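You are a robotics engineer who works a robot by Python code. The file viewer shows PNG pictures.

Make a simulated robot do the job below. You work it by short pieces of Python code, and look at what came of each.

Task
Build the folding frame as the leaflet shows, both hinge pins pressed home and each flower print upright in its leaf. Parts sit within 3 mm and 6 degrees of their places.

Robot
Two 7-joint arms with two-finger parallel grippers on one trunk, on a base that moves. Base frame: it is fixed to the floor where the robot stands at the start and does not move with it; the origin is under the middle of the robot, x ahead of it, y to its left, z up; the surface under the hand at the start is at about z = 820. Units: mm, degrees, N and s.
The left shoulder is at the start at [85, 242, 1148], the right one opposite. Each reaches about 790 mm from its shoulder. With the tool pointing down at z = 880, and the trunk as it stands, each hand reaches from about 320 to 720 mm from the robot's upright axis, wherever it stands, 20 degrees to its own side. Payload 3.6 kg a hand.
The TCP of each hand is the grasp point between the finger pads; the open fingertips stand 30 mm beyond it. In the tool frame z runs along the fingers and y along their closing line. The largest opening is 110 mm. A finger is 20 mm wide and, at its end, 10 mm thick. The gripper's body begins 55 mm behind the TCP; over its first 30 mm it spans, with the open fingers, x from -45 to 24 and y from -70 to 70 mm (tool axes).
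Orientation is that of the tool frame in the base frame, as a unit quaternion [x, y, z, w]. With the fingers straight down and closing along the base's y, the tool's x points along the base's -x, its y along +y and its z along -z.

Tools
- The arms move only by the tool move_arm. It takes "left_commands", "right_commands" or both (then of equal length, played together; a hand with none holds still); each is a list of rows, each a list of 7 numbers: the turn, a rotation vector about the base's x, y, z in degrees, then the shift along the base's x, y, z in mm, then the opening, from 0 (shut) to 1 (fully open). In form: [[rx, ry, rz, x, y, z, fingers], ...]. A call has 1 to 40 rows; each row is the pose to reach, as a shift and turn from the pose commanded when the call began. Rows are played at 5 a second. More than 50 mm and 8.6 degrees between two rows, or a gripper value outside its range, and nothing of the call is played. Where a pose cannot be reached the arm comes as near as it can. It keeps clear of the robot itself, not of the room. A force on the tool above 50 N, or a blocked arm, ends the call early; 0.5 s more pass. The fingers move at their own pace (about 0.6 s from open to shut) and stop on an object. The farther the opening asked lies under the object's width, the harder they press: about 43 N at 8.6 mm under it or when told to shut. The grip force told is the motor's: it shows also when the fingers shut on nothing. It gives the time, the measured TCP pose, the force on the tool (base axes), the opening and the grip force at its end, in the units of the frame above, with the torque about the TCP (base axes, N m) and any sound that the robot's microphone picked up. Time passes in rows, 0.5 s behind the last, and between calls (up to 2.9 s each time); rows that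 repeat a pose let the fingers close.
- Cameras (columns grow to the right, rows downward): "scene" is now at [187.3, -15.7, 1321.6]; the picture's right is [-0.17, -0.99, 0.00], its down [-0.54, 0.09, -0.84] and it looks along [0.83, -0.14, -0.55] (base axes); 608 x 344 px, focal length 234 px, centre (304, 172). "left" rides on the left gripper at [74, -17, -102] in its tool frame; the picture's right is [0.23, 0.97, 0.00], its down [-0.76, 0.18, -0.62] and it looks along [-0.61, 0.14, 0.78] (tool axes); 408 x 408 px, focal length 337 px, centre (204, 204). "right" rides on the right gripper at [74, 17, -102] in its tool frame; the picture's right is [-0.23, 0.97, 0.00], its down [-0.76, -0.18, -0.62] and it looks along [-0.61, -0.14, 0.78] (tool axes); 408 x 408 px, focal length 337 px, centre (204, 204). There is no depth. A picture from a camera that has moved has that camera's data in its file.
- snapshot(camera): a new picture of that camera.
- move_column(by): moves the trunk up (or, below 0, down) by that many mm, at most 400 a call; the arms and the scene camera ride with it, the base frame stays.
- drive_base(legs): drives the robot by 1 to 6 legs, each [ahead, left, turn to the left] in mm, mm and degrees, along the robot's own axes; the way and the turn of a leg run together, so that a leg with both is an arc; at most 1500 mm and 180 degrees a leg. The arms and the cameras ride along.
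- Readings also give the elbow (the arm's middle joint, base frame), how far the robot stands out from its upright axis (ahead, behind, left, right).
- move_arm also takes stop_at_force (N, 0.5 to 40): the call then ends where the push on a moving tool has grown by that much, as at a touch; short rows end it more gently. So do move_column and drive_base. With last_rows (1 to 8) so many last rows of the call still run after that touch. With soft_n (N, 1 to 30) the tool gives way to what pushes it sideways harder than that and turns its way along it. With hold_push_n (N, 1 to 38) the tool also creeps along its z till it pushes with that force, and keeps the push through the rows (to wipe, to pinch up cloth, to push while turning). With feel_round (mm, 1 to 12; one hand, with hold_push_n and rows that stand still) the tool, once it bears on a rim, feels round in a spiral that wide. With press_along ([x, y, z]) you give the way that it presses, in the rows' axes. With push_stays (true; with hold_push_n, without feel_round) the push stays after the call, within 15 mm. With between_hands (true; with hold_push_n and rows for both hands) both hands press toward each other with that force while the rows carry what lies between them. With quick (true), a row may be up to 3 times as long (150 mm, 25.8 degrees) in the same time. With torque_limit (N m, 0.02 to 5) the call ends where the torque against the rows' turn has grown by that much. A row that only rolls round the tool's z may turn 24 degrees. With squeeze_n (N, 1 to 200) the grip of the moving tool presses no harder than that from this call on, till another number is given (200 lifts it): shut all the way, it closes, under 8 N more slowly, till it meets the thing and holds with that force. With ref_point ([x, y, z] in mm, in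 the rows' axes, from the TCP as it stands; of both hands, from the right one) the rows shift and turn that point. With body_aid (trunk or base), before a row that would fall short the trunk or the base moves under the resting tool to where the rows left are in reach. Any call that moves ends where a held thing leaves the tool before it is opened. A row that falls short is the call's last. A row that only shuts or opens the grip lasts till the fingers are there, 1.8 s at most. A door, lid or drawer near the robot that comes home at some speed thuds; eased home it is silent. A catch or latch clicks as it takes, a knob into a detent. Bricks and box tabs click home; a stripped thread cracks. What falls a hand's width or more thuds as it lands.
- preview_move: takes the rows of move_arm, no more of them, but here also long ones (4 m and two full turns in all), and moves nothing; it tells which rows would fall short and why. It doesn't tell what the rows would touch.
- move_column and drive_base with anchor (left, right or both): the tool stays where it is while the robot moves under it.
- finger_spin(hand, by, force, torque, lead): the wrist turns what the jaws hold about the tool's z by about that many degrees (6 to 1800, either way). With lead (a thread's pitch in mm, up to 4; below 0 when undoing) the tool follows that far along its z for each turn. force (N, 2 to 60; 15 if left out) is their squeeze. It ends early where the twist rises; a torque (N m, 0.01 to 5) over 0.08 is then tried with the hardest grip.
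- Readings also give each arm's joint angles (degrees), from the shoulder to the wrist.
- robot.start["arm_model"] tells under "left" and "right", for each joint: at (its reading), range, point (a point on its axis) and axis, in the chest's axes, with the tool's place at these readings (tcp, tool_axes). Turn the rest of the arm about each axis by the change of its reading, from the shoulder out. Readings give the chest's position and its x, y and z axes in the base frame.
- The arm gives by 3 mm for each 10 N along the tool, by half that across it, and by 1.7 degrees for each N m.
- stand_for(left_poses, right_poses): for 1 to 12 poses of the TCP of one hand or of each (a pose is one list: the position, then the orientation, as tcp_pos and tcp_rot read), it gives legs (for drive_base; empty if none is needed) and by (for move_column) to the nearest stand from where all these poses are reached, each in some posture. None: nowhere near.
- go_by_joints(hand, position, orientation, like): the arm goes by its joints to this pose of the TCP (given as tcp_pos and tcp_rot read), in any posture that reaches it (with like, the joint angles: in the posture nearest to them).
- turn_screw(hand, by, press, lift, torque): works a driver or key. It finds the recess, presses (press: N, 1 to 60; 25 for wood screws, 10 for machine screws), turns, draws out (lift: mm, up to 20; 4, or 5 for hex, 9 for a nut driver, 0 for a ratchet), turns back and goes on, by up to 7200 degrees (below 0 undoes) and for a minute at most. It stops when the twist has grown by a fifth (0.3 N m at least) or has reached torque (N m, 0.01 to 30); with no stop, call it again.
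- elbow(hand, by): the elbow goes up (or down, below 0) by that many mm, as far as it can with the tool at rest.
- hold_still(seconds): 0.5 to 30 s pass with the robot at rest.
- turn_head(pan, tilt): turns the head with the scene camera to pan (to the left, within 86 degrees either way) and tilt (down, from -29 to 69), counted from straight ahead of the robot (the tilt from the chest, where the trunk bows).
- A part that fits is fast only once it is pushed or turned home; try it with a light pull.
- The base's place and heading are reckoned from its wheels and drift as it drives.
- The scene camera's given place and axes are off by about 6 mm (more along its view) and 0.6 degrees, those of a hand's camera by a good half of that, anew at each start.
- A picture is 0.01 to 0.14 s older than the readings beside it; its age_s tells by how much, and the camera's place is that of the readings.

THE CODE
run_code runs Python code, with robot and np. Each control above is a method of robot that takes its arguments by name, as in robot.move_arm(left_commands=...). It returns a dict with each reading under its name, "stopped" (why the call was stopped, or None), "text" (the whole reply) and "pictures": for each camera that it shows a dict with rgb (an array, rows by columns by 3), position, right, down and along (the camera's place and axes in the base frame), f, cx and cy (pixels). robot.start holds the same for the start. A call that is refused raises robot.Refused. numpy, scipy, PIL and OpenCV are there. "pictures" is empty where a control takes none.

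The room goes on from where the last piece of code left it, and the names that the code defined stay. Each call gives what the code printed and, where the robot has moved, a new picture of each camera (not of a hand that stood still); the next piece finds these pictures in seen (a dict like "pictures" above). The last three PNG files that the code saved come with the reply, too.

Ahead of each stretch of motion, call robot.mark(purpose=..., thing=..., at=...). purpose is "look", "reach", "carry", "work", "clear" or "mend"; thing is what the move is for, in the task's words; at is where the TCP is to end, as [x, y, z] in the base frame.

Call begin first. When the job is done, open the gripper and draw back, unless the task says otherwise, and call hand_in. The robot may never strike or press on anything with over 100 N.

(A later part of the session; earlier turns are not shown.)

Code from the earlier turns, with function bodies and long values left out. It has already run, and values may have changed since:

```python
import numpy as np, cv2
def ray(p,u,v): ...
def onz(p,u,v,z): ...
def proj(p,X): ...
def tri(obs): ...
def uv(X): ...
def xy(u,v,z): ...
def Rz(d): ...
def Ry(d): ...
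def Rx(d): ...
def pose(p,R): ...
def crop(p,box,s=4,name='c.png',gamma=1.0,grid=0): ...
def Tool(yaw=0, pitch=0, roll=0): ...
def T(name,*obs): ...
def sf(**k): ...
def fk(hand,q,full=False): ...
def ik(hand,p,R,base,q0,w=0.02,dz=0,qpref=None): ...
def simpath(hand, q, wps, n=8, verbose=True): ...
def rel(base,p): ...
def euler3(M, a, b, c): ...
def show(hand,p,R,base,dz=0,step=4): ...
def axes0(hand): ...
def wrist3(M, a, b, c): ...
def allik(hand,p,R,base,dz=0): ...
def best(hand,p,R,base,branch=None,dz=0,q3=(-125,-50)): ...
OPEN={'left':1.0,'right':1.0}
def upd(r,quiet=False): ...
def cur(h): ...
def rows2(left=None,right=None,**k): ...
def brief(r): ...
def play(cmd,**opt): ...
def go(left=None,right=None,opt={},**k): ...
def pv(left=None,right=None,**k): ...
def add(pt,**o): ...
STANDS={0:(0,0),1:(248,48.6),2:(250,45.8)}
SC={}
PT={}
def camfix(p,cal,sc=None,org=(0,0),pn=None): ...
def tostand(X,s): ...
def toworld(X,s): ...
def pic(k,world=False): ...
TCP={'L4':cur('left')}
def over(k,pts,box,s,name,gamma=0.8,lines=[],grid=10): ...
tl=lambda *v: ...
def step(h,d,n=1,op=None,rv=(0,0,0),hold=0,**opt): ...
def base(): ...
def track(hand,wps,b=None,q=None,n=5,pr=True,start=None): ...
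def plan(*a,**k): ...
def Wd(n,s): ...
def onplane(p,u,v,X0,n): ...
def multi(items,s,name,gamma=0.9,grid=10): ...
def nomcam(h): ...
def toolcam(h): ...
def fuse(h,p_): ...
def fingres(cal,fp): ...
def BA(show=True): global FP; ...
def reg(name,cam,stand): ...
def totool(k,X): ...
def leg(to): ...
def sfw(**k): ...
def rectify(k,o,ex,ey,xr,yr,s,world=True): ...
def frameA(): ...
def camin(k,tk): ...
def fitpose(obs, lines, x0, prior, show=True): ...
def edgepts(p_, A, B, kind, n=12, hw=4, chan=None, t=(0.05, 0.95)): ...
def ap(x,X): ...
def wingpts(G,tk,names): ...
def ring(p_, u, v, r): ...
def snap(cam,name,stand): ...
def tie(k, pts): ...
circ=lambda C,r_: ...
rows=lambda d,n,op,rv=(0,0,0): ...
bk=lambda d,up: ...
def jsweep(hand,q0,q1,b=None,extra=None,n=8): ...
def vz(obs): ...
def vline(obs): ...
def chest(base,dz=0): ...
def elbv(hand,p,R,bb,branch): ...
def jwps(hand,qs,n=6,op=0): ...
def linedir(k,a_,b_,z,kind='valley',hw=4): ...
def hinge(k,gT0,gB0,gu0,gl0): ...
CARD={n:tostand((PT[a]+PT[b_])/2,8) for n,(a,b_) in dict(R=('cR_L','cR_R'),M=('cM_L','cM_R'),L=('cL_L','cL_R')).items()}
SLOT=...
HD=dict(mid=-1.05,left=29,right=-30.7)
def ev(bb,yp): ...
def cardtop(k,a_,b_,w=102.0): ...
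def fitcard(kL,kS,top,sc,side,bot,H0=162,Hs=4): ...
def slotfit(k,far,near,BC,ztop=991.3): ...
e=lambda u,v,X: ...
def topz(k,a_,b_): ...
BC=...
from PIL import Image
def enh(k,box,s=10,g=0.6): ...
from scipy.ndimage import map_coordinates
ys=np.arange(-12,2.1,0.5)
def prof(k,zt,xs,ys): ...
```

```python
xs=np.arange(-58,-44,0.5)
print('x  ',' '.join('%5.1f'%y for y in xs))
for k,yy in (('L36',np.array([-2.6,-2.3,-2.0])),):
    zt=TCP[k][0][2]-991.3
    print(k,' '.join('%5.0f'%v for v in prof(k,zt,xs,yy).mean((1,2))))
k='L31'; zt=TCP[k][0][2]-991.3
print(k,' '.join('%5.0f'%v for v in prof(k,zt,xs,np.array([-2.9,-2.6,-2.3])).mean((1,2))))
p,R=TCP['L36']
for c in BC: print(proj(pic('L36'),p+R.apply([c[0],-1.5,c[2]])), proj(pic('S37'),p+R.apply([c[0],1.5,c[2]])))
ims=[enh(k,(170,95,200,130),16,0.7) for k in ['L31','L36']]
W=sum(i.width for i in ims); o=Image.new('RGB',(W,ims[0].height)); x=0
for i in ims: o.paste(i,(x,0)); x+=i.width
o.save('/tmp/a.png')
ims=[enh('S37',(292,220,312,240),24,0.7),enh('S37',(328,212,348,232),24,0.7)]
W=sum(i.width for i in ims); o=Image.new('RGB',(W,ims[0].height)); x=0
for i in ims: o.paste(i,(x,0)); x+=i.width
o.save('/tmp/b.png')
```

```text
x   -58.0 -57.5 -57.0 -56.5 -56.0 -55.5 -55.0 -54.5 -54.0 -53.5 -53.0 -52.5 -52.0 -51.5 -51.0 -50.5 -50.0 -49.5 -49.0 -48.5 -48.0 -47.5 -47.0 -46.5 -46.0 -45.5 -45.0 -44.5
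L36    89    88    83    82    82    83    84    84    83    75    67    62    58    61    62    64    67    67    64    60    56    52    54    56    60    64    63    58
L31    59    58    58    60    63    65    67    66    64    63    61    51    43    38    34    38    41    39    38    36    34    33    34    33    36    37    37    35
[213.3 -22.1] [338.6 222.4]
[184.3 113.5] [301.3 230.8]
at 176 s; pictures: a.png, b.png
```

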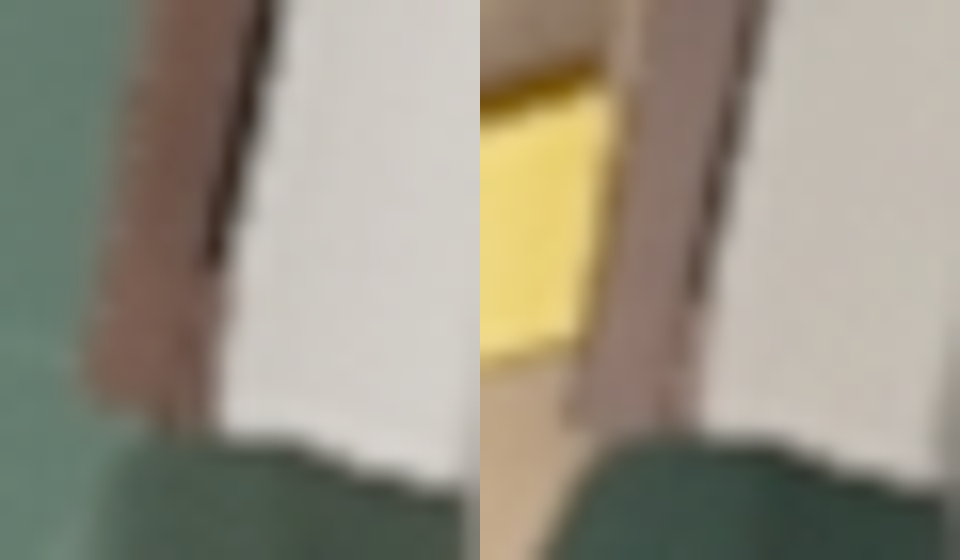

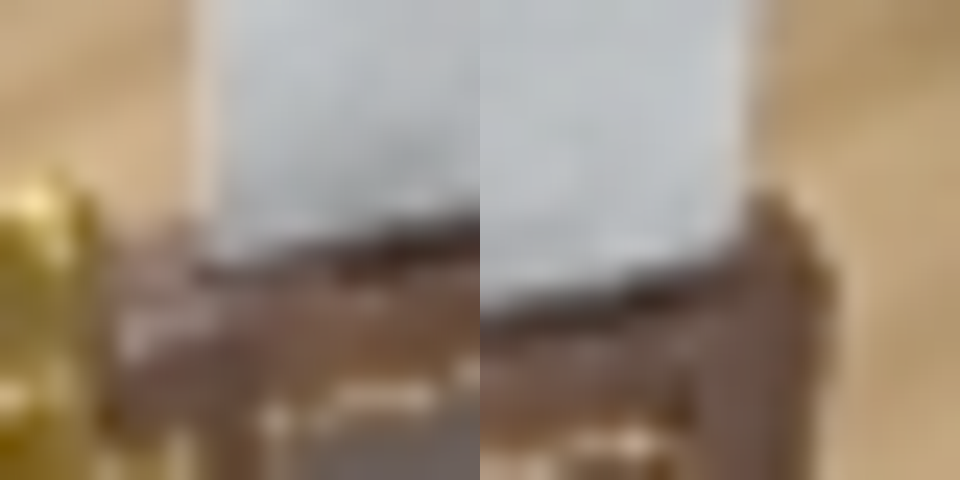

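```python
p0=cur('left')[0]
robot.mark(purpose="work",thing="flower print",at=[float(p0[0]),float(p0[1]),1025.0])
r=step('left',[0,0,-12],n=4,stop_at_force=3)
print(r['stopped'])
if r['stopped'] is None:
    z=cur('left')[0][2]
    r=step('left',[0,0,1025-z],n=28,stop_at_force=4)
snap('left','L37',9); snap('scene','S38',9)
```

```text
t 177.4 stopped None
  left [ 570.7 -438.9 1160.7] [-0.493, 0.87, 0.002, 0.002] F [ 0.3 -0.7 -0.7] T [0.0, 0.0, -0.02] w 1.6 g 43.3 q [96, 3, -67, 51, 129, -139, -143]
  right [ 420.6 -478.8 1070.2] [0.641, -0.299, 0.64, 0.3] F [-0.4  0.3  0.4] T [0.02, -0.03, 0.01] w 44.5 g 0.1 q [79, 34, -109, 118, 2, -98, -42]
  >> left joints allow a turn about the tool's z of: [40.0, -340.0]
  >> stops so far: 1
None
t 183.3 stopped None
  left [ 570.3 -438.1 1026.2] [-0.491, 0.871, 0.003, 0.001] F [ 0.5  0.9 -0.6] T [0.02, -0.01, 0.0] w 1.6 g 43.3 q [80, 4, -65, 55, 107, -124, -154]
  right [ 420.8 -478.7 1070.1] [0.641, -0.299, 0.64, 0.3] F [ 0.4  0.  -0.7] T [-0.02, -0.01, 0.02] w 44.5 g 0.0 q [79, 34, -109, 118, 2, -98, -42]
  >> left joints allow a turn about the tool's z of: [20.0, -350.0]
  >> stops so far: 1
at 183 s; pictures: scene, right, left
```

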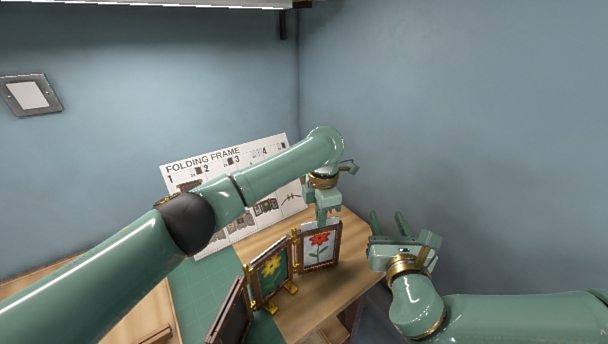

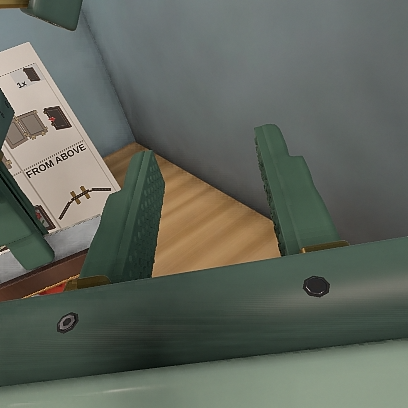

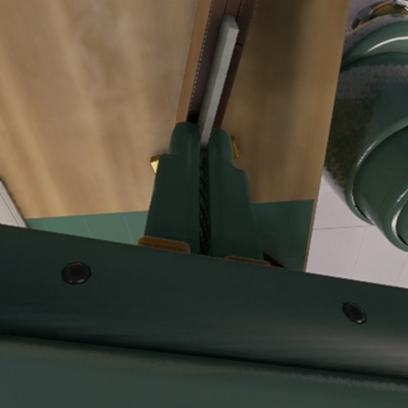

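```python
p0=cur('left')[0]
robot.mark(purpose="clear",thing="flower print",at=[float(p0[0]),float(p0[1]),float(p0[2]+36)])
r=play({'left_commands':[[0,0,0,0,0,0,.16],[0,0,0,0,0,0,.2],[0,0,0,0,0,8,.25],[0,0,0,0,0,24,.28],[0,0,0,0,0,36,.3]]})
OPEN['left']=0.3
snap('left','L38',9); snap('scene','S39',9)
print(r['text'][-600:])
enh('S39',(200,190,380,330),5,0.9).save('/tmp/a.png')
enh('L38',(140,0,290,200),5,0.7).save('/tmp/b.png')
```

```text
t 185.3 stopped None
  left [ 568.5 -438.2 1060.5] [-0.491, 0.871, 0.001, 0.0] F [-0.2 -0.1 -0.4] T [-0.01, 0.03, 0.01] w 32.7 g 0.1 q [83, 4, -65, 56, 112, -129, -150]
  right [ 420.7 -478.7 1070.2] [0.641, -0.299, 0.64, 0.3] F [ 0.  -0.6  0.4] T [-0.01, 0.06, 0.0] w 44.5 g 0.0 q [79, 34, -109, 118, 2, -98, -42]
  >> left joints allow a turn about the tool's z of: [20.0, -350.0]
  >> stops so far: 1
 0.64, 0.3]
right_force: [0.0, -0.6, 0.4]
right_wrist_torque: [-0.01, 0.06, 0.0]
right_gripper_width: 44.5
right_grasp_force: 0.0
right_joint angles: [79.4, 34.4, -108.9, 117.5, 1.9, -98.4, -42.3]
right_elbow: [54.8, -448.5, 1169.9]
left joints allow a turn about the tool's z of: [20.0, -350.0]
trunk travel left (down, up): [-368.0, 395.0]
robot x, y, heading: [224.3, 23.8, -57.9]
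stands out: [649.0, 285.0, 315.0, 464.0]
chest position: [242.2, -4.7, 1255.3]
chest axes: [[0.5271, -0.8446, -0.0938], [0.8484, 0.5294, 0.0001], [0.0496, -0.0796, 0.9956]]
head pan, tilt: [9.9, 32.9]
stops so far: 1
at 185 s; pictures: scene, right, left, a.png, b.png
```

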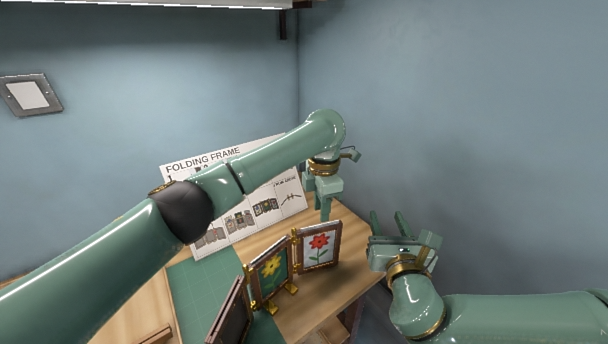

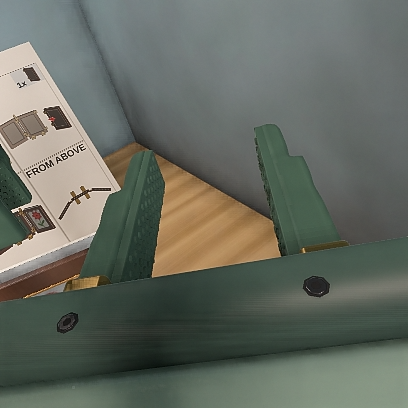

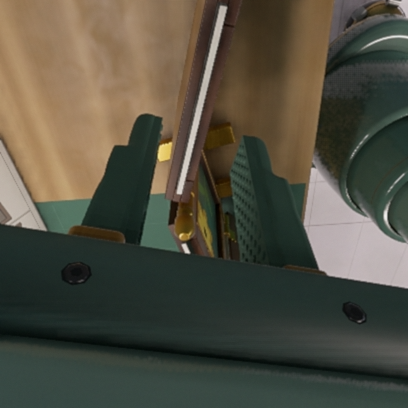

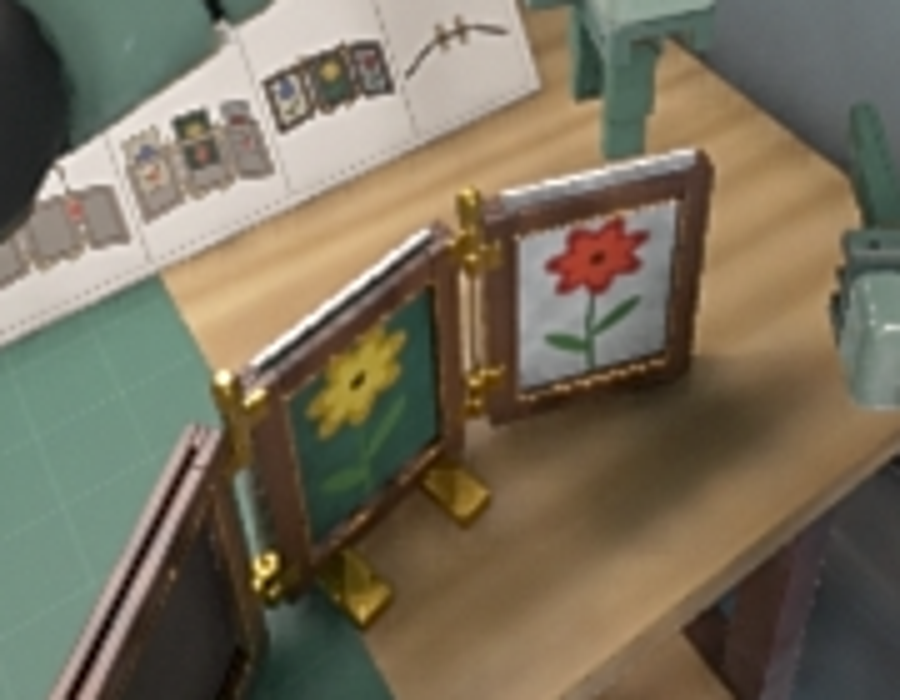

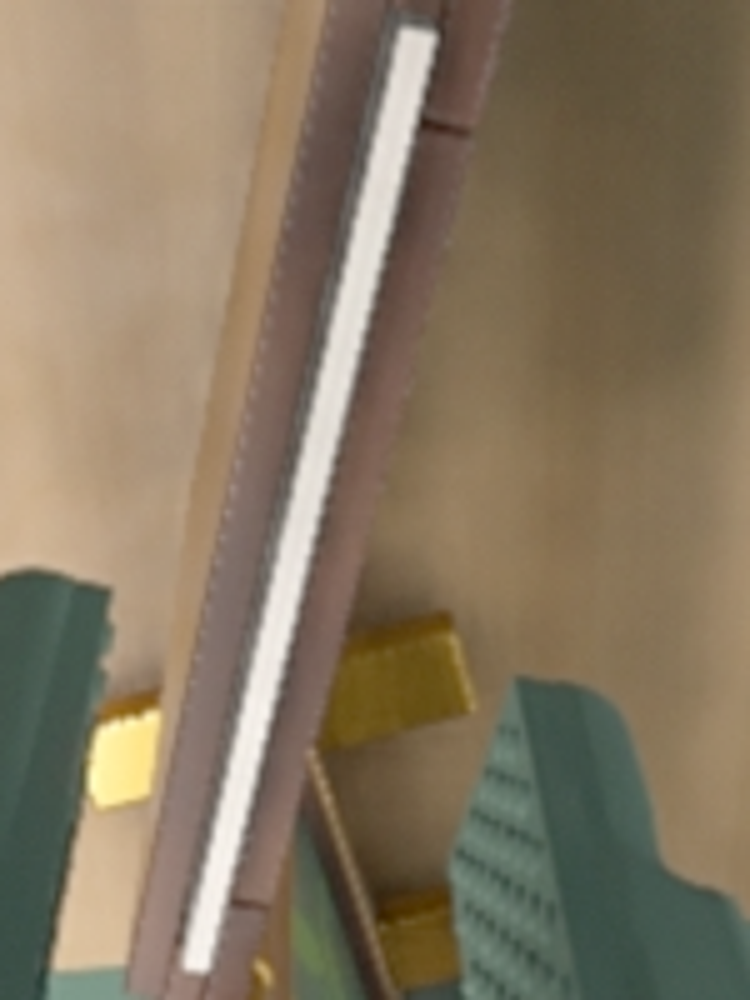

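```python
import inspect
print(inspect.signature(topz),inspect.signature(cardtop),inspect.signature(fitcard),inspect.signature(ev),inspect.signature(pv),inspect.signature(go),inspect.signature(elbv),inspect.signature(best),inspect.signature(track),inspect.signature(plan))
P=pic('L38')
for z in (995,997,999,1001,1003):
    a=onz(P,(223.6,5.6),z); b=onz(P,(179,194),z); print(z,a.round(1),b.round(1),np.linalg.norm(a-b).round(2))
print(CARD,SLOT,HD)
print(base(),uv(np.array(list(base()[:2])+[0])))
```

```text
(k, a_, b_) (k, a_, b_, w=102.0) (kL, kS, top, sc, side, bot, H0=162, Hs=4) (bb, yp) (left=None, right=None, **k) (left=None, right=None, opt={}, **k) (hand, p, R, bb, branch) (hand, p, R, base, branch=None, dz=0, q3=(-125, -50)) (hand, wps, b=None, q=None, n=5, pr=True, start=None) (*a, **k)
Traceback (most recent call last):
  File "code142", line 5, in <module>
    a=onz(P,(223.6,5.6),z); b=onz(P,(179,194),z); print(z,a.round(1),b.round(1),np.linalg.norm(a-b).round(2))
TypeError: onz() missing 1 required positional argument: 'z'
at 185 s; pictures: none, as the robot has not moved
```

```python
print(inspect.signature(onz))
print(topz('L38',(223.6,5.6),(179,194)))
print(CARD,SLOT,HD)
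print(base(),uv(np.array(list(base()[:2])+[0])))
```

```text
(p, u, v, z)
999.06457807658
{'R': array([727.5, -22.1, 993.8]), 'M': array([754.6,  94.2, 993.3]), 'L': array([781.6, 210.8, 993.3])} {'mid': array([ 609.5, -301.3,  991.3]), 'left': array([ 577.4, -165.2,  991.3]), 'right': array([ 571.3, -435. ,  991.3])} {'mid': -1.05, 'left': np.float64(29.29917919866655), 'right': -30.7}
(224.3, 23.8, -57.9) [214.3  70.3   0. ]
at 185 s; pictures: none, as the robot has not moved
```

```python
for (u,v) in [(214.3,70.3),(225,90),(235,110),(235,150)]:
    for h in (-45,-40,-35,-30):
        bb=(*xy(u,v,0)[:2],h)
        print(u,v,h,np.round(ev(bb,-103),0))
```

```text
214.3 70.3 -45 [22. 18. -1. 21. 17. -1.]
214.3 70.3 -40 [27. 22. 27. 23. 17. -1.]
214.3 70.3 -35 [32. 26. 30. 21. 18. -1.]
214.3 70.3 -30 [37. 31. 33. 12. 18. -1.]
225 90 -45 [22. -1. 20. 22. 17. -1.]
225 90 -40 [26. 20. 23. 24. 18. -1.]
225 90 -35 [32. 24. -1. 16. 18. -1.]
225 90 -30 [37. 29. 30.  7. 19. -1.]
235 110 -45 [22. 14. 17. 24. 18. -1.]
235 110 -40 [26. 18. 20. 20. 18. -1.]
235 110 -35 [32. 23. -1. 12. 18. -1.]
235 110 -30 [37. 27. 27.  2. 19. -1.]
235 150 -45 [26. 16. 15. 19. 18. -1.]
235 150 -40 [31. 20. 18.  9. 19. -1.]
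235 150 -35 [37. 25. 22. -1. 19. -1.]
235 150 -30 [40. 30. 26. -1. 20. -1.]
at 185 s; pictures: none, as the robot has not moved
```

```python
print({k:np.round(v,0) for k,v in PT.items()} if isinstance(list(PT.values())[0],np.ndarray) else list(PT.keys()))
b0=base(); b1=(b0[0],b0[1],-37.0)
from scipy.spatial.transform import Rotation as Rot
def back(p,R,b_after,b_now):
    dR=Rot.from_euler('z',b_now[2]-b_after[2],degrees=True)
    q=dR.apply(np.array(p)-np.array([b_after[0],b_after[1],0]))+np.array([b_now[0],b_now[1],0])
    return q,dR*R
hov=CARD['L']+np.array([0,0,68])
pL,RL=back(hov,Tool(-102.9),b1,b0); print(pL,uv(pL))
pl,Rl=cur('left'); pr,Rr=cur('right')
ah=np.array([np.cos(np.radians(b0[2])),np.sin(np.radians(b0[2])),0]); lf=np.array([-ah[1],ah[0],0])
pR=pr-95*ah-35*lf+np.array([0,0,10])
yy=np.linspace(-300.7,-123.8,5)
wl=[]
for i,f in enumerate([0.25,0.5,0.75,1.0]):
    p=pl+(pL-pl)*f; p[2]=[1085,1090,1080,pL[2]][i]
    wl.append((p,Tool(yy[i+1]),0.3))
wr=[(pR,Rr,0.4)]
print(OPEN)
pv(left=wl,right=wr)
print(back(pR,Rr,b0,b1)[0])
```

```text
{'A_no': array([872., -98., 854.]), 'A_nh': array([897.,  23., 854.]), 'A_fo': array([1036., -133.,  854.]), 'A_fh': array([1062.,  -11.,  854.]), 'Aw_no': array([891., -85., 856.]), 'Aw_nh': array([909.,   3., 856.]), 'Aw_fo': array([1020., -112.,  856.]), 'Aw_fh': array([1039.,  -24.,  856.]), 'p1b': array([974.,  54., 867.]), 'p2b': array([1062.,   35.,  867.]), 'kTL': array([ 606., -227.,  991.]), 'kTR': array([ 607., -366.,  991.]), 'kBL': array([ 606., -227.,  858.]), 'kBR': array([ 607., -366.,  858.]), 'tFR': array([ 405., -650.,  826.]), 'lfBL': array([ 860., -196.,  826.]), 'lfBR': array([ 774., -607.,  826.]), 'lfTL': array([1006., -226., 1087.]), 'B_fo': array([1108.,  199.,  854.]), 'B_fh': array([1081.,   78.,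  854.]), 'B_nh': array([916., 114., 854.]), 'B_no': array([941., 234., 854.]), 'cM_L': array([763., 150., 994.]), 'cM_R': array([743.,  50., 993.]), 'cR_L': array([739.,  33., 993.]), 'cR_R': array([717., -66., 994.]), 'cL_L': array([789., 268., 993.]), 'Bw_nh': array([936., 126., 855.]), 'Bw_no': array([955., 215., 855.]), 'Bw_fh': array([1065.,   99.,  855.]), 'Bw_fo': array([1084.,  187.,  855.]), 'cL_R': array([767., 167., 994.]), 'p1h': array([976.,  57., 995.]), 'p2h': array([1062.,   38.,  995.]), 'p1t': array([ 977.,   56., 1003.]), 'p2t': array([1062.,   38., 1004.]), 'lfTR': array([ 916., -632., 1088.]), 'mBL': array([ 622., -234.,  991.]), 'mBR': array([ 623., -358.,  991.]), 'sL': array([ 615., -245.,  991.]), 'sR': array([ 615., -349.,  991.]), 'Ak_lo': array([1014.,    7.,  854.]), 'Ak_up': array([916.,  28., 855.]), 'kTR2': array([ 606., -365.,  991.]), 'kBR2': array([ 606., -365.,  858.])}
[ 811.6   -0.3 1061.3] [ 793.6  169.9 1061.3]
{'left': 0.3, 'right': 0.4}
{'left_commands': 27, 'right_commands': 27} every row is in reach
[ 490.1 -346.4 1080.2]
at 185 s; pictures: scene
```

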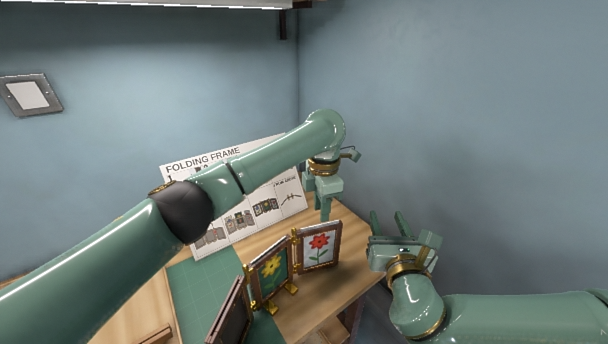

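```python
pR=pr-115*ah-45*lf+np.array([0,0,10])
wr=[(pR,Rr,0.4)]
pv(left=wl,right=wr)
robot.mark(purpose="reach",thing="flower print",at=[float(v) for v in hov])
r=go(left=wl,right=wr)
print(r['right_elbow'],uv(np.array(r['right_elbow'])),r['left_elbow'])
```

```text
{'left_commands': 27, 'right_commands': 27} every row is in reach
t 191.9 stopped None
  left [ 814.4   -0.1 1062. ] [0.882, 0.471, 0.002, 0.0] F [ 0.3  0.4 -0.3] T [0.0, 0.03, 0.03] w 32.7 g 0.0 q [90, 96, -85, 115, 125, -109, -11]
  right [ 322.6 -404.4 1079. ] [0.641, -0.299, 0.64, 0.3] F [-0.9  0.2  0.1] T [-0.02, 0.0, -0.05] w 44.5 g 0.1 q [71, 46, -111, 141, -3, -115, -43]
  >> left joints allow a turn about the tool's z of: [160.0, -180.0]
  >> right joints allow a turn about the tool's z of: [340.0, -180.0]
  >> stops so far: 1
[-18.6, -435.8, 1145.4] [  73.2 -430.  1145.4] [722.1, 274.7, 1255.1]
at 192 s; pictures: scene, right, left
```

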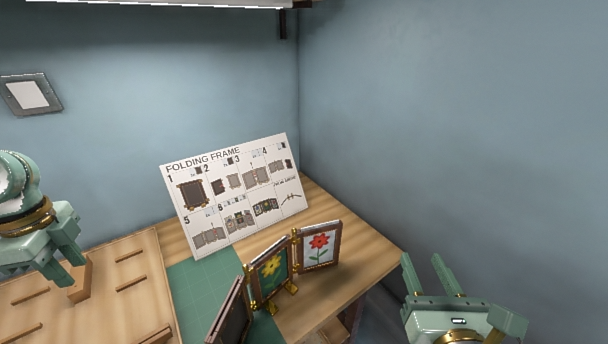

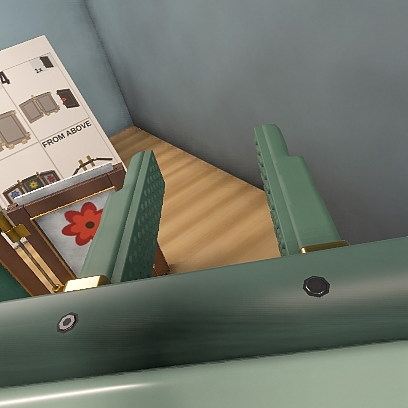

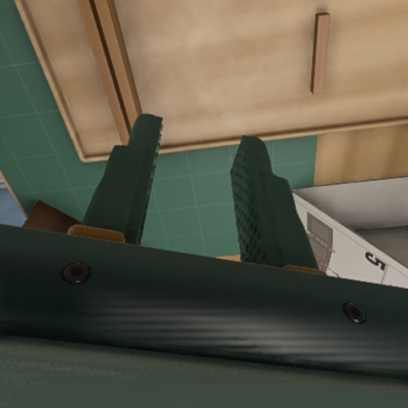

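```python
snap('scene','S40',9); snap('right','R40',9)
r=robot.drive_base(legs=[leg(b1)]); upd(r,True); brief(r)
STANDS[10]=base()[:2]; SC[10]=SC[9].copy()
print(base(), r['right_elbow'], uv(np.array(r['right_elbow'])))
snap('left','L41',10); snap('scene','S41',10)
enh('L41',(120,0,300,220),4,0.8).save('/tmp/a.png')
```

```text
t 193.2 stopped None
  left [ 783.6  212.2 1061.8] [0.782, 0.624, 0.001, 0.001] F [0.8 1.3 0.7] T [-0.02, -0.04, 0.02] w 32.7 g 0.0 q [90, 96, -85, 115, 125, -109, -11]
  right [ 471.3 -340.3 1079.4] [0.685, -0.176, 0.684, 0.179] F [ 0.1  0.2 -0.1] T [0.0, 0.01, -0.06] w 44.5 g 0.1 q [71, 46, -111, 141, -3, -115, -43]
  >> stops so far: 1
(223.2, 26.6, -37.1) [164.1, -492.8, 1145.3] [ 263.8 -447.5 1145.3]
at 193 s; pictures: scene, right, left, a.png
```

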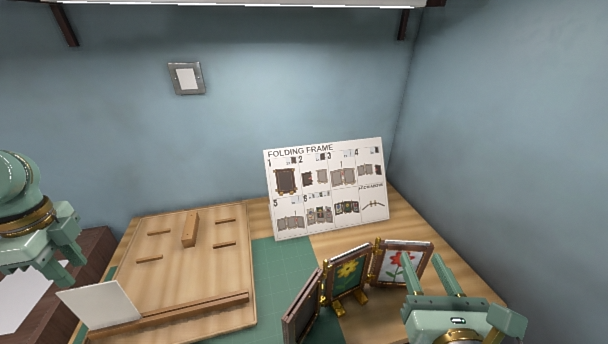

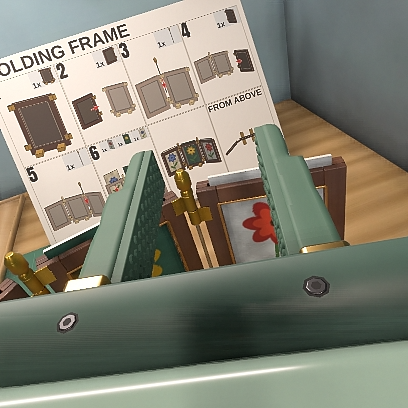

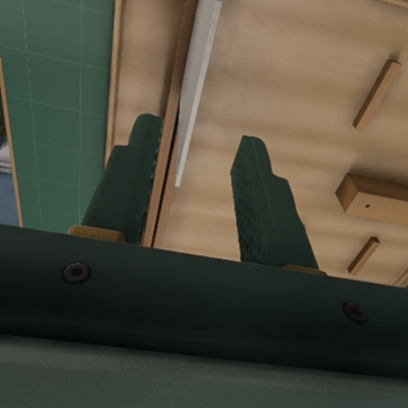

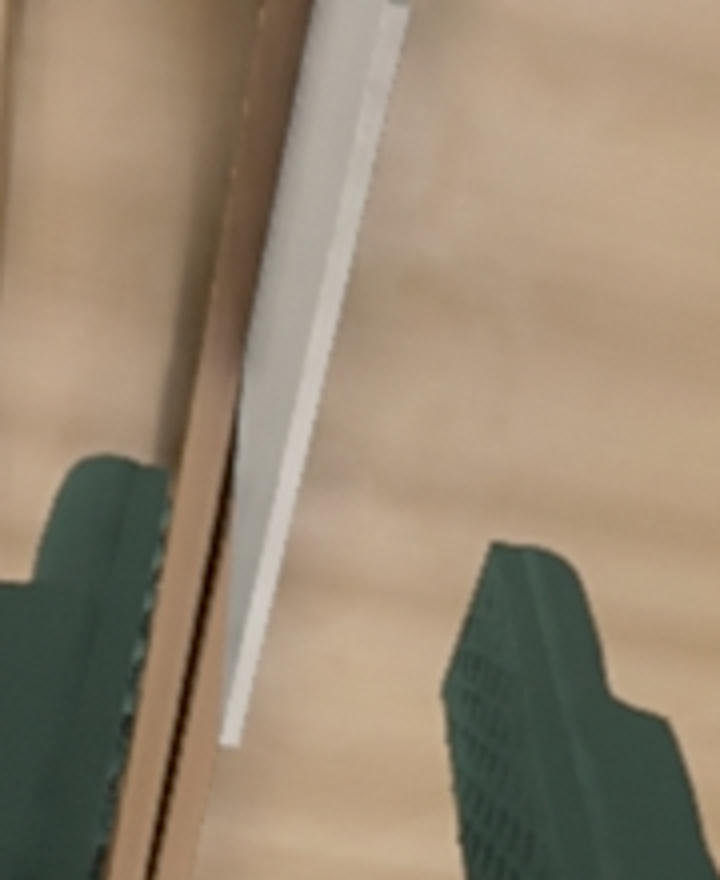

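```python
C0,y0=cardtop('L41',(219.5,1.0),(177.3,186.5)); print(C0,y0)
print(TCP['L41'][0],cur('left')[0])
enh('L41',(200,0,240,20),20,0.8).save('/tmp/a.png')
enh('S41',(40,270,160,344),8,0.9).save('/tmp/b.png')
```

```text
ends [50.7 -2.4 68.8] [-51.   -2.   68.6] width 101.7
[781.3 212.5 993.3] -102.58958297190266
[ 783.2  212.  1062. ] [ 783.6  212.2 1061.8]
at 193 s; pictures: a.png, b.png
```

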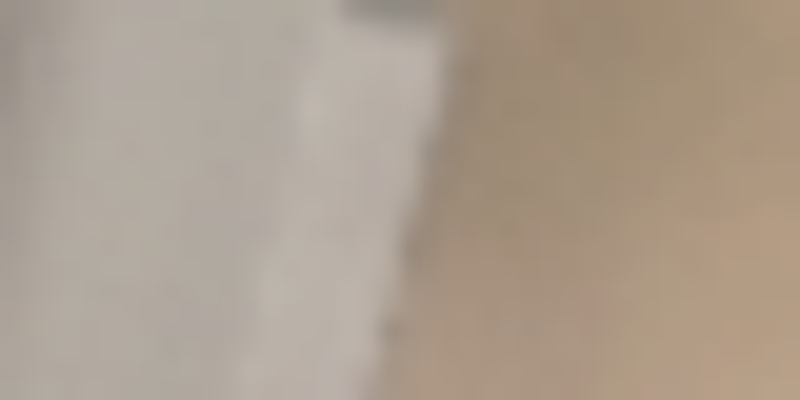

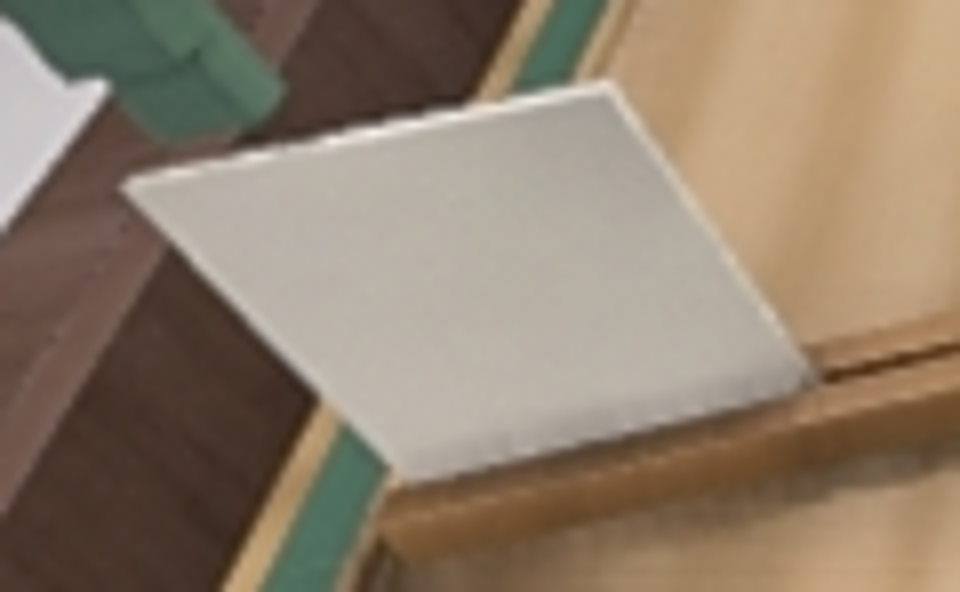

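```python
for k,Cc in (('L41',C0),('L33',None)):
    p,R=TCP[k]
    ys=np.arange(-18,6,0.5)
    o=prof(k,p[2]-846,np.linspace(-105,-75,20),ys).mean((0,2))
    print(k,'groove y',ys[np.argmin(o)], 'top y', None if Cc is None else R.inv().apply(Cc-p)[1])
print(cardtop('L33',(224,4),(182,187)))
```

```text
L41 groove y -5.5 top y -2.2010735612788266
L33 groove y -4.0 top y None
ends [50.1 -0.2 68.6] [-50.6   0.9  68.4] width 100.7
(array([754.9,  95.1, 993.3]), np.float64(-102.2372040226215))
at 193 s; pictures: none, as the robot has not moved
```

```python
G=C0+Tool(-102.9).apply([0,-3.4,0]); G[2]=1007.3
robot.mark(purpose="reach",thing="flower print",at=[float(v) for v in G])
p,R=cur('left'); d=G-p; print(d)
rw=[[0,0,0,d[0]*a,d[1]*a,d[2]*b,o] for a,b,o in [(0.7,0.2,.28),(1,0.5,.25),(1,0.8,.22),(1,1,.2),(1,1,.1),(1,1,0),(1,1,0)]]
r=play({'left_commands':rw}); OPEN['left']=0
snap('left','L42',10); snap('scene','S42',10)
```

```text
[ -5.7   1.  -54.5]
t 196.1 stopped None
  left [ 777.9  214.5 1008.9] [0.781, 0.624, 0.003, 0.003] F [ 0.  -0.4  0.9] T [-0.04, -0.1, 0.01] w 1.6 g 42.9 q [85, 96, -91, 116, 114, -95, -17]
  right [ 470.7 -340.7 1077.7] [0.685, -0.177, 0.684, 0.179] F [-0.1 -0.2  1.1] T [0.04, 0.02, 0.0] w 44.5 g 0.1 q [71, 46, -111, 141, -3, -115, -43]
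  >> left joints allow a turn about the tool's z of: [150.0, -190.0]
  >> stops so far: 1
at 196 s; pictures: scene, right, left
```

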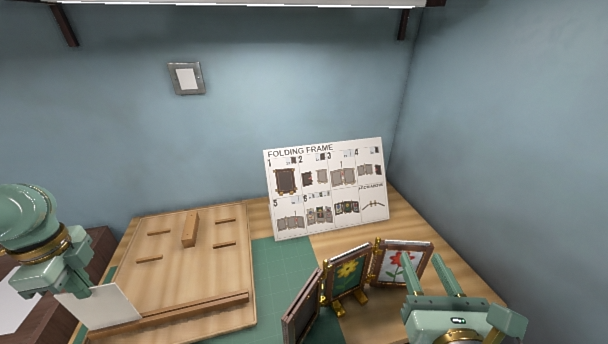

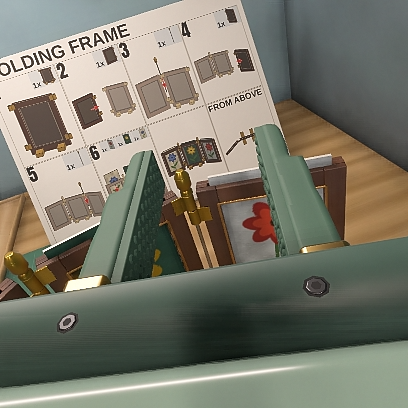

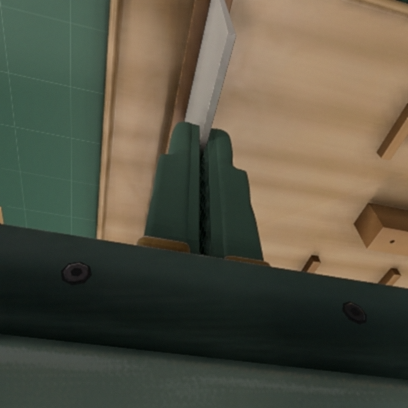

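```python
yw=HD['left']+90-360
Hv=SLOT['left']+Tool(yw).apply([0,7,0])+np.array([0,0,204]); print(Hv,yw)
p,R=cur('left')
wl=[(p+np.array([0,0,14]),Tool(-102.9),0,7),(p+np.array([0,0,45]),Tool(-102.9),0,16),
    (np.array([745,150,1125]),Tool(-132),0),(np.array([685,35,1190]),Tool(-175),0),(np.array([615,-95,1203]),Tool(-220),0),(Hv,Tool(yw),0,25)]
pv(left=wl)
track('left',[(w[0],w[1]) for w in wl],n=2)
```

```text
[ 571.3 -168.6 1195.3] -240.70082080133346
{'left_commands': 26} every row is in reach
   q [ 83.  96. -86. 116. 118. -99. -15.] jump 7 margin 28 el [ 599.  438. 1253.]
   q [  62.   98.  -61.  116.  124. -102.  -14.] jump 13 margin 28 el [ 597.  439. 1270.]
   q [  47.   86.  -27.  122.  144. -132.  -11.] jump 23 margin 20 el [ 635.  407. 1240.]
   q [  99.   64.  -67.  123.  163. -143.  -19.] jump 33 margin 1 el [ 703.  303. 1271.]
   q [ 101.   35.  -68.  114.  161. -144.  -44.] jump 15 margin 3 el [ 722.  151. 1284.]
   q [  99.   20.  -68.  105.  157. -145.  -58.] jump 8 margin 5 el [ 701.   67. 1277.]
at 196 s; pictures: scene
```

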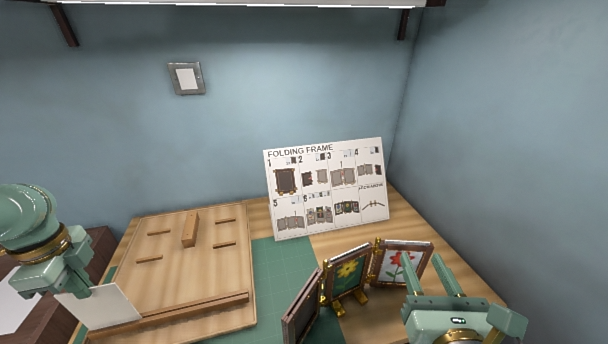

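```python
wl2=[(p+np.array([0,0,14]),Tool(-102.9),0,7),(p+np.array([0,0,45]),Tool(-102.9),0,16),
    (np.array([785,120,1090]),Tool(-132),0),(np.array([745,-10,1140]),Tool(-175),0),(np.array([655,-115,1195]),Tool(-215),0),(Hv,Tool(yw),0,25)]
pv(left=wl2)
track('left',[(w[0],w[1]) for w in wl2],n=3)
```

```text
{'left_commands': 26} every row is in reach
   q [ 83.  96. -86. 116. 118. -99. -15.] jump 6 margin 28 el [ 599.  438. 1253.]
   q [  62.   98.  -61.  116.  124. -102.  -14.] jump 9 margin 28 el [ 597.  439. 1270.]
   q [  54.   75.  -37.  113.  136. -134.  -13.] jump 19 margin 28 el [ 662.  371. 1204.]
   q [  80.   54.  -55.  109.  152. -152.  -22.] jump 10 margin 12 el [ 716.  253. 1213.]
   q [ 100.   35.  -71.  106.  156. -142.  -49.] jump 10 margin 8 el [ 722.  147. 1282.]
   q [  99.   20.  -68.  105.  157. -145.  -58.] jump 5 margin 7 el [ 701.   67. 1277.]
at 196 s; pictures: scene
```

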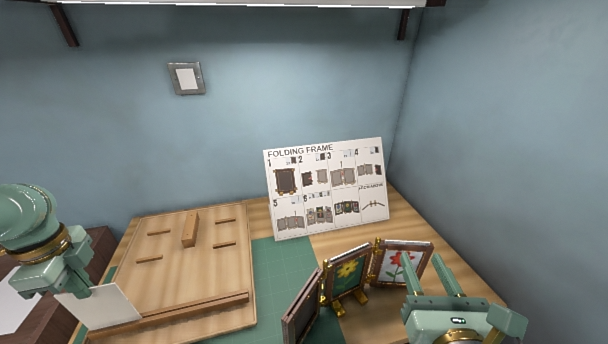

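```python
robot.mark(purpose="carry",thing="flower print",at=[float(v) for v in Hv])
r=go(left=wl2)
snap('left','L43',10); snap('scene','S43',10)
enh('L43',(150,0,260,140),7,0.7).save('/tmp/a.png')
enh('S43',(250,200,370,344),7,0.9).save('/tmp/b.png')
```

```text
t 201.8 stopped None
  left [ 570.  -168.5 1193.4] [0.862, -0.507, 0.003, -0.002] F [-0.1  0.   0.4] T [-0.06, 0.08, 0.0] w 1.6 g 42.8 q [103, 21, -75, 106, 151, -133, -68]
  right [ 470.6 -340.8 1077.8] [0.685, -0.177, 0.684, 0.178] F [-0.4  0.5 -0.2] T [-0.03, -0.03, -0.01] w 44.5 g 0.0 q [71, 46, -112, 140, -4, -114, -42]
  >> left joints allow a turn about the tool's z of: [120.0, -290.0]
  >> stops so far: 1
at 202 s; pictures: scene, right, left, a.png, b.png
```

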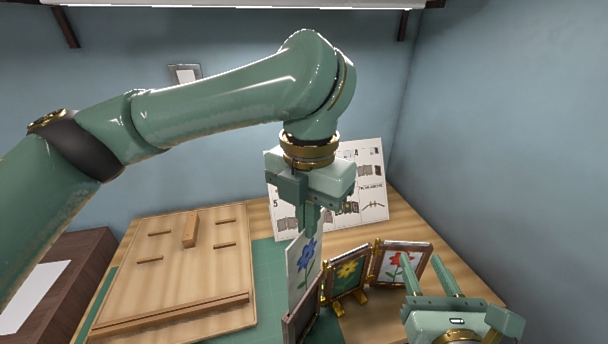

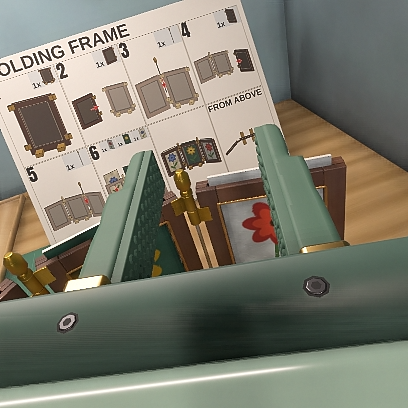

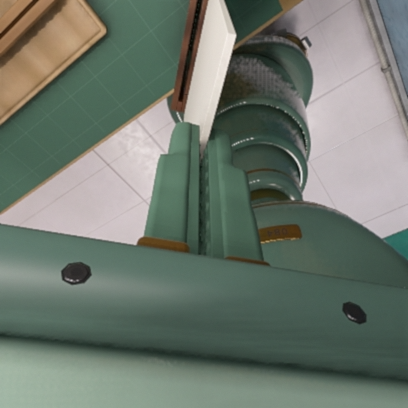

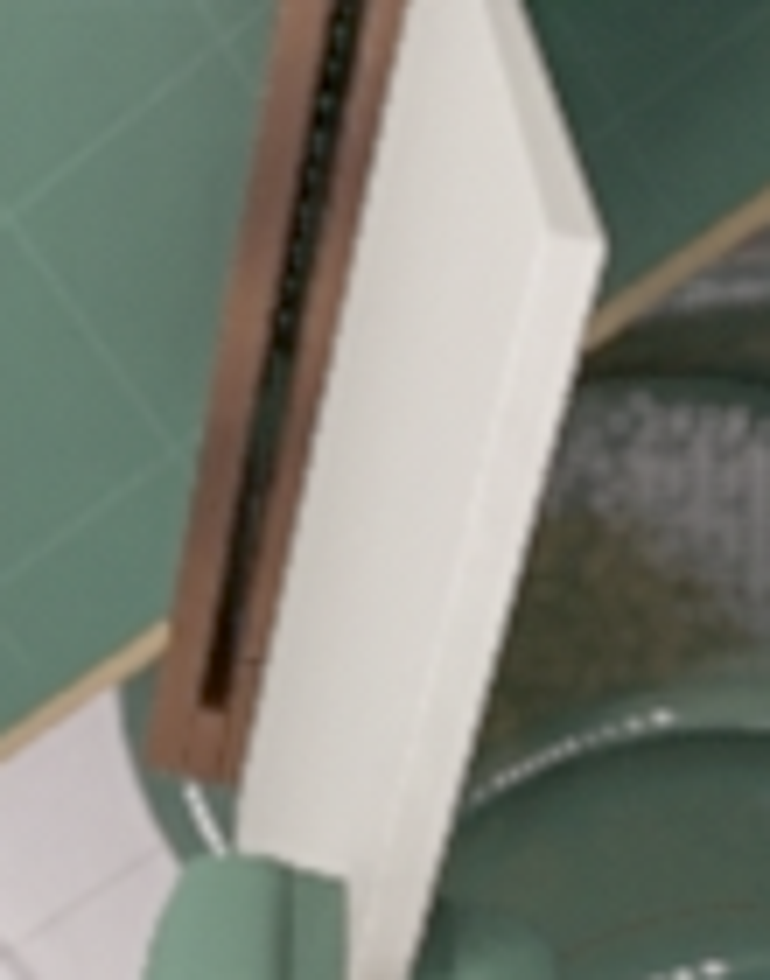

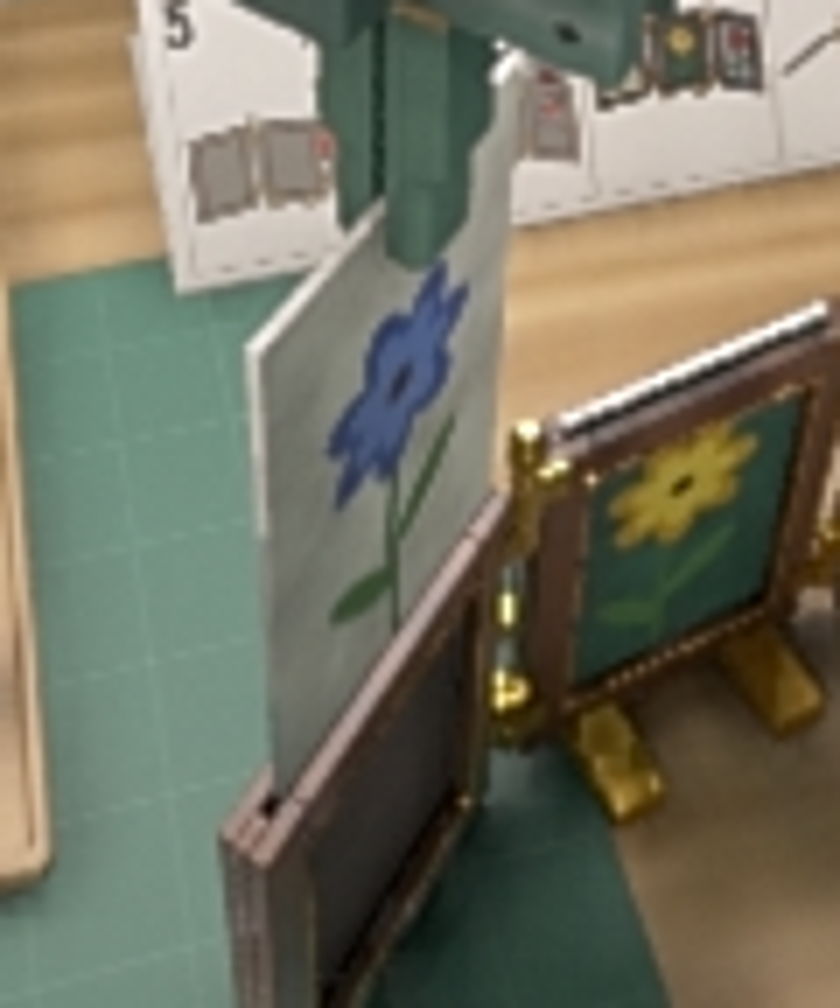

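```python
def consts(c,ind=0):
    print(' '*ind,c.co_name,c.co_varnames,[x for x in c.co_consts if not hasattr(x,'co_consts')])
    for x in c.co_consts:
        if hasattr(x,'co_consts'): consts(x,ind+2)
consts(fitcard.__code__); consts(slotfit.__code__)
print(TCP['L42'][0], TCP['L43'][0])
def bp(k,px,zt):
    P=pic(k); p,R=TCP[k]
    dvec=P['along']+np.array(P['right'])*(px[0]-P['cx'])/P['f']+np.array(P['down'])*(px[1]-P['cy'])/P['f']
    o=R.inv().apply(np.array(P['position'])-p); dv=R.inv().apply(dvec)
    return o+dv*(zt-o[2])/dv[2]
for px in [(227.9,33.3),(236.7,34.7)]: print(bp('L43',px,TCP['L42'][0][2]-993.3))
for px in [(229.5,27.8),(239,29.5)]: print('red',bp('L36',px,15.0))
for px in [(208.9,0),(185.1,110)]: print(bp('L43',px,179.7))
```

```text
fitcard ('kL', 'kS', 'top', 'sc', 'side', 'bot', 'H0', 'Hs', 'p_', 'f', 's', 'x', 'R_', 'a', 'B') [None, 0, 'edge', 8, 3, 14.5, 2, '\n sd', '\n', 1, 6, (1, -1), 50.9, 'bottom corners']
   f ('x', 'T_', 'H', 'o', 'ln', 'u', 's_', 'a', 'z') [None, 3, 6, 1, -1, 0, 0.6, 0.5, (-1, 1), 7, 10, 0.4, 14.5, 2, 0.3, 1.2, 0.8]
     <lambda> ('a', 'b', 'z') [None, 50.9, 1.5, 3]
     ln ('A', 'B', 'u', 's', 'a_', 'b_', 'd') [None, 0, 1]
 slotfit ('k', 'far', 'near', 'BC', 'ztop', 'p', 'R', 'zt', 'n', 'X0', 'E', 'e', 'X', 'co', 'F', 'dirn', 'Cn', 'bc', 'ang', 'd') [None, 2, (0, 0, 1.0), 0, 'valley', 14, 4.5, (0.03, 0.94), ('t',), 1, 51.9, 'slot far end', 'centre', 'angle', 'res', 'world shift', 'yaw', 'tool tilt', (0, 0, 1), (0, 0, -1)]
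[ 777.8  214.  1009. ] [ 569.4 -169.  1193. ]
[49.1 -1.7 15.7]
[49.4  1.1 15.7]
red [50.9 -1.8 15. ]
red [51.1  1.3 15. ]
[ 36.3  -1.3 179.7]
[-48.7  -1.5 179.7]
at 202 s; pictures: none, as the robot has not moved
```

```python
def edgecol(k,row,c0,c1):
    a=pic(k)['rgb'].astype(float)[row,c0:c1,2]
    g=np.diff(a); i=np.argmax(g); w=np.clip(g[max(i-2,0):i+3],0,None); idx=np.arange(max(i-2,0),max(i-2,0)+len(w))
    return c0+1+(w*idx).sum()/w.sum()
for k in ('L43','L35','L36','L30'):
    rr=np.arange(70,108); cc=np.array([edgecol(k,r_,int(209-0.216*r_)-3,int(209-0.216*r_)+5) for r_ in rr])
    co=np.polyfit(rr+0.5,cc,1)
    r2=np.arange(108,121); c2=np.array([edgecol(k,r_,181,189) for r_ in r2])
    print(k,co.round(3),(c2-np.polyval(co,r2+0.5)).round(2))
p,R=TCP['L43']
for xf in (-50.5,-51.5,-52.5,-53.5):
    A=proj(pic('L43'),p+R.apply([xf,-1.5,179.7])); B=proj(pic('L43'),p+R.apply([xf,-1.5,160]))
    print(xf,A.round(2),B.round(2),((B[0]-A[0])/(B[1]-A[1])).round(3))
# scene corners
S=pic('S43')
for nm,t,px in [('top far',[-52.1,1.5,15.7],(286.7,250)),('top near',[49.7,1.5,15.7],(324.1,208.6)),('bot far',[-52.1,1.5,179.7],(290.1,315)),('bot near',[49.7,1.5,179.7],(320.6,271))]:
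    print(nm,proj(S,p+R.apply(t)).round(1),px)
enh('L43',(168,90,198,125),24,0.7).save('/tmp/a.png')
```

```text
L43 [ -0.2 208.3] [ 0.  -0.1 -0.1  0.1  0.2  0.2  0.1  0.1  0.3  0.5  0.6  0.8  1.2]
L35 [ -0.2 208.6] [ 0.1 -0.  -0.1 -0.2 -0.2 -0.   0.1  0.1  0.1  0.2  0.4  0.6  0.7]
L36 [ -0.2 208.9] [ 0.1  0.2 -0.1 -0.1  0.1  0.3  0.3  0.2  0.4  0.4  0.6  0.6  0.8]
L30 [ -0.2 208.6] [ 0.  -0.1 -0.   0.   0.   0.1  0.3  0.3  0.2  0.3  0.5  0.7  0.9]
-50.5 [184.7 111.9] [183.8 121.7] -0.087
-51.5 [184.4 112.9] [183.6 122.8] -0.088
-52.5 [184.2 114. ] [183.3 123.9] -0.089
-53.5 [184. 115.] [183.1 124.9] -0.089
top far [287.7 250.5] (286.7, 250)
top near [325.  208.1] (324.1, 208.6)
bot far [291.1 312.7] (290.1, 315)
bot near [320.9 269. ] (320.6, 271)
at 202 s; pictures: a.png
```

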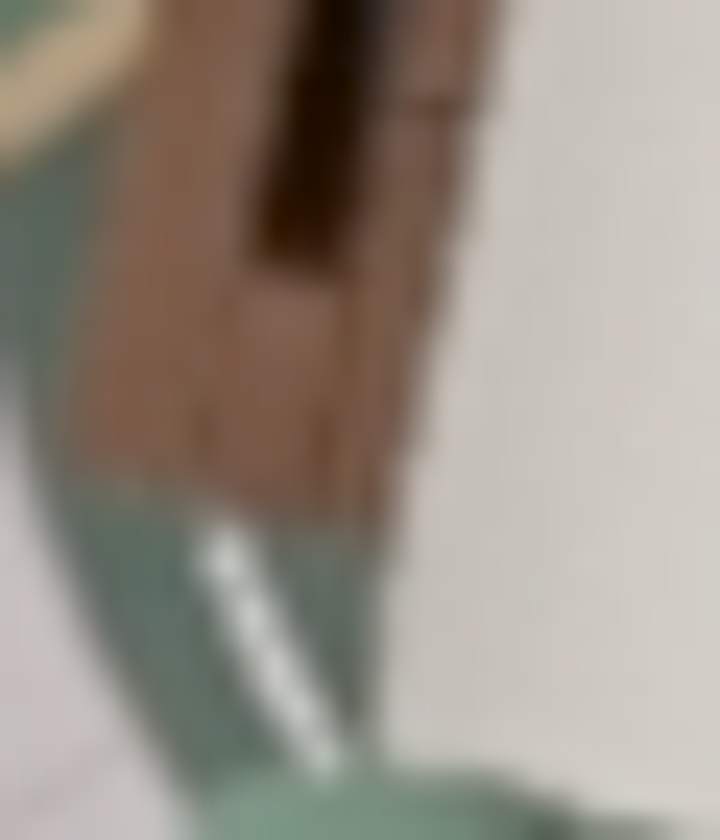

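```python
BC=np.array([[49.8,0,179.8],[-52.0,0,179.8]])
d,dy=slotfit('L43',(180.4,101.2),(199.6,0),BC); print(d,dy)
from PIL import ImageDraw
box=(276,255,336,335); s=13
im=enh('S43',box,s,0.8); D=ImageDraw.Draw(im)
for t in ([-52,1.5,179.8],[49.8,1.5,179.8]):
    q=(proj(S,p+R.apply(t))-np.array(box[:2]))*s; D.ellipse([q[0]-3,q[1]-3,q[0]+3,q[1]+3],outline='red')
cen=p+R.apply([-1.1,0,179.8])+d
for sx in (-52,52):
    q=(proj(S,cen+R.apply([sx,0,0]))-np.array(box[:2]))*s; D.ellipse([q[0]-3,q[1]-3,q[0]+3,q[1]+3],outline='cyan')
im.save('/tmp/a.png')
```

```text
slot far end [-50.66, -6.61, 201.5] centre [1.24, -6.87, 201.5] angle -0.29 res 0.3
world shift [7.27, 1.28, -21.66] yaw 0.29 tool tilt [0.06, 0.35, 0.0]
[  7.3   1.3 -21.7] 0.2920704377049453
at 202 s; pictures: a.png
```

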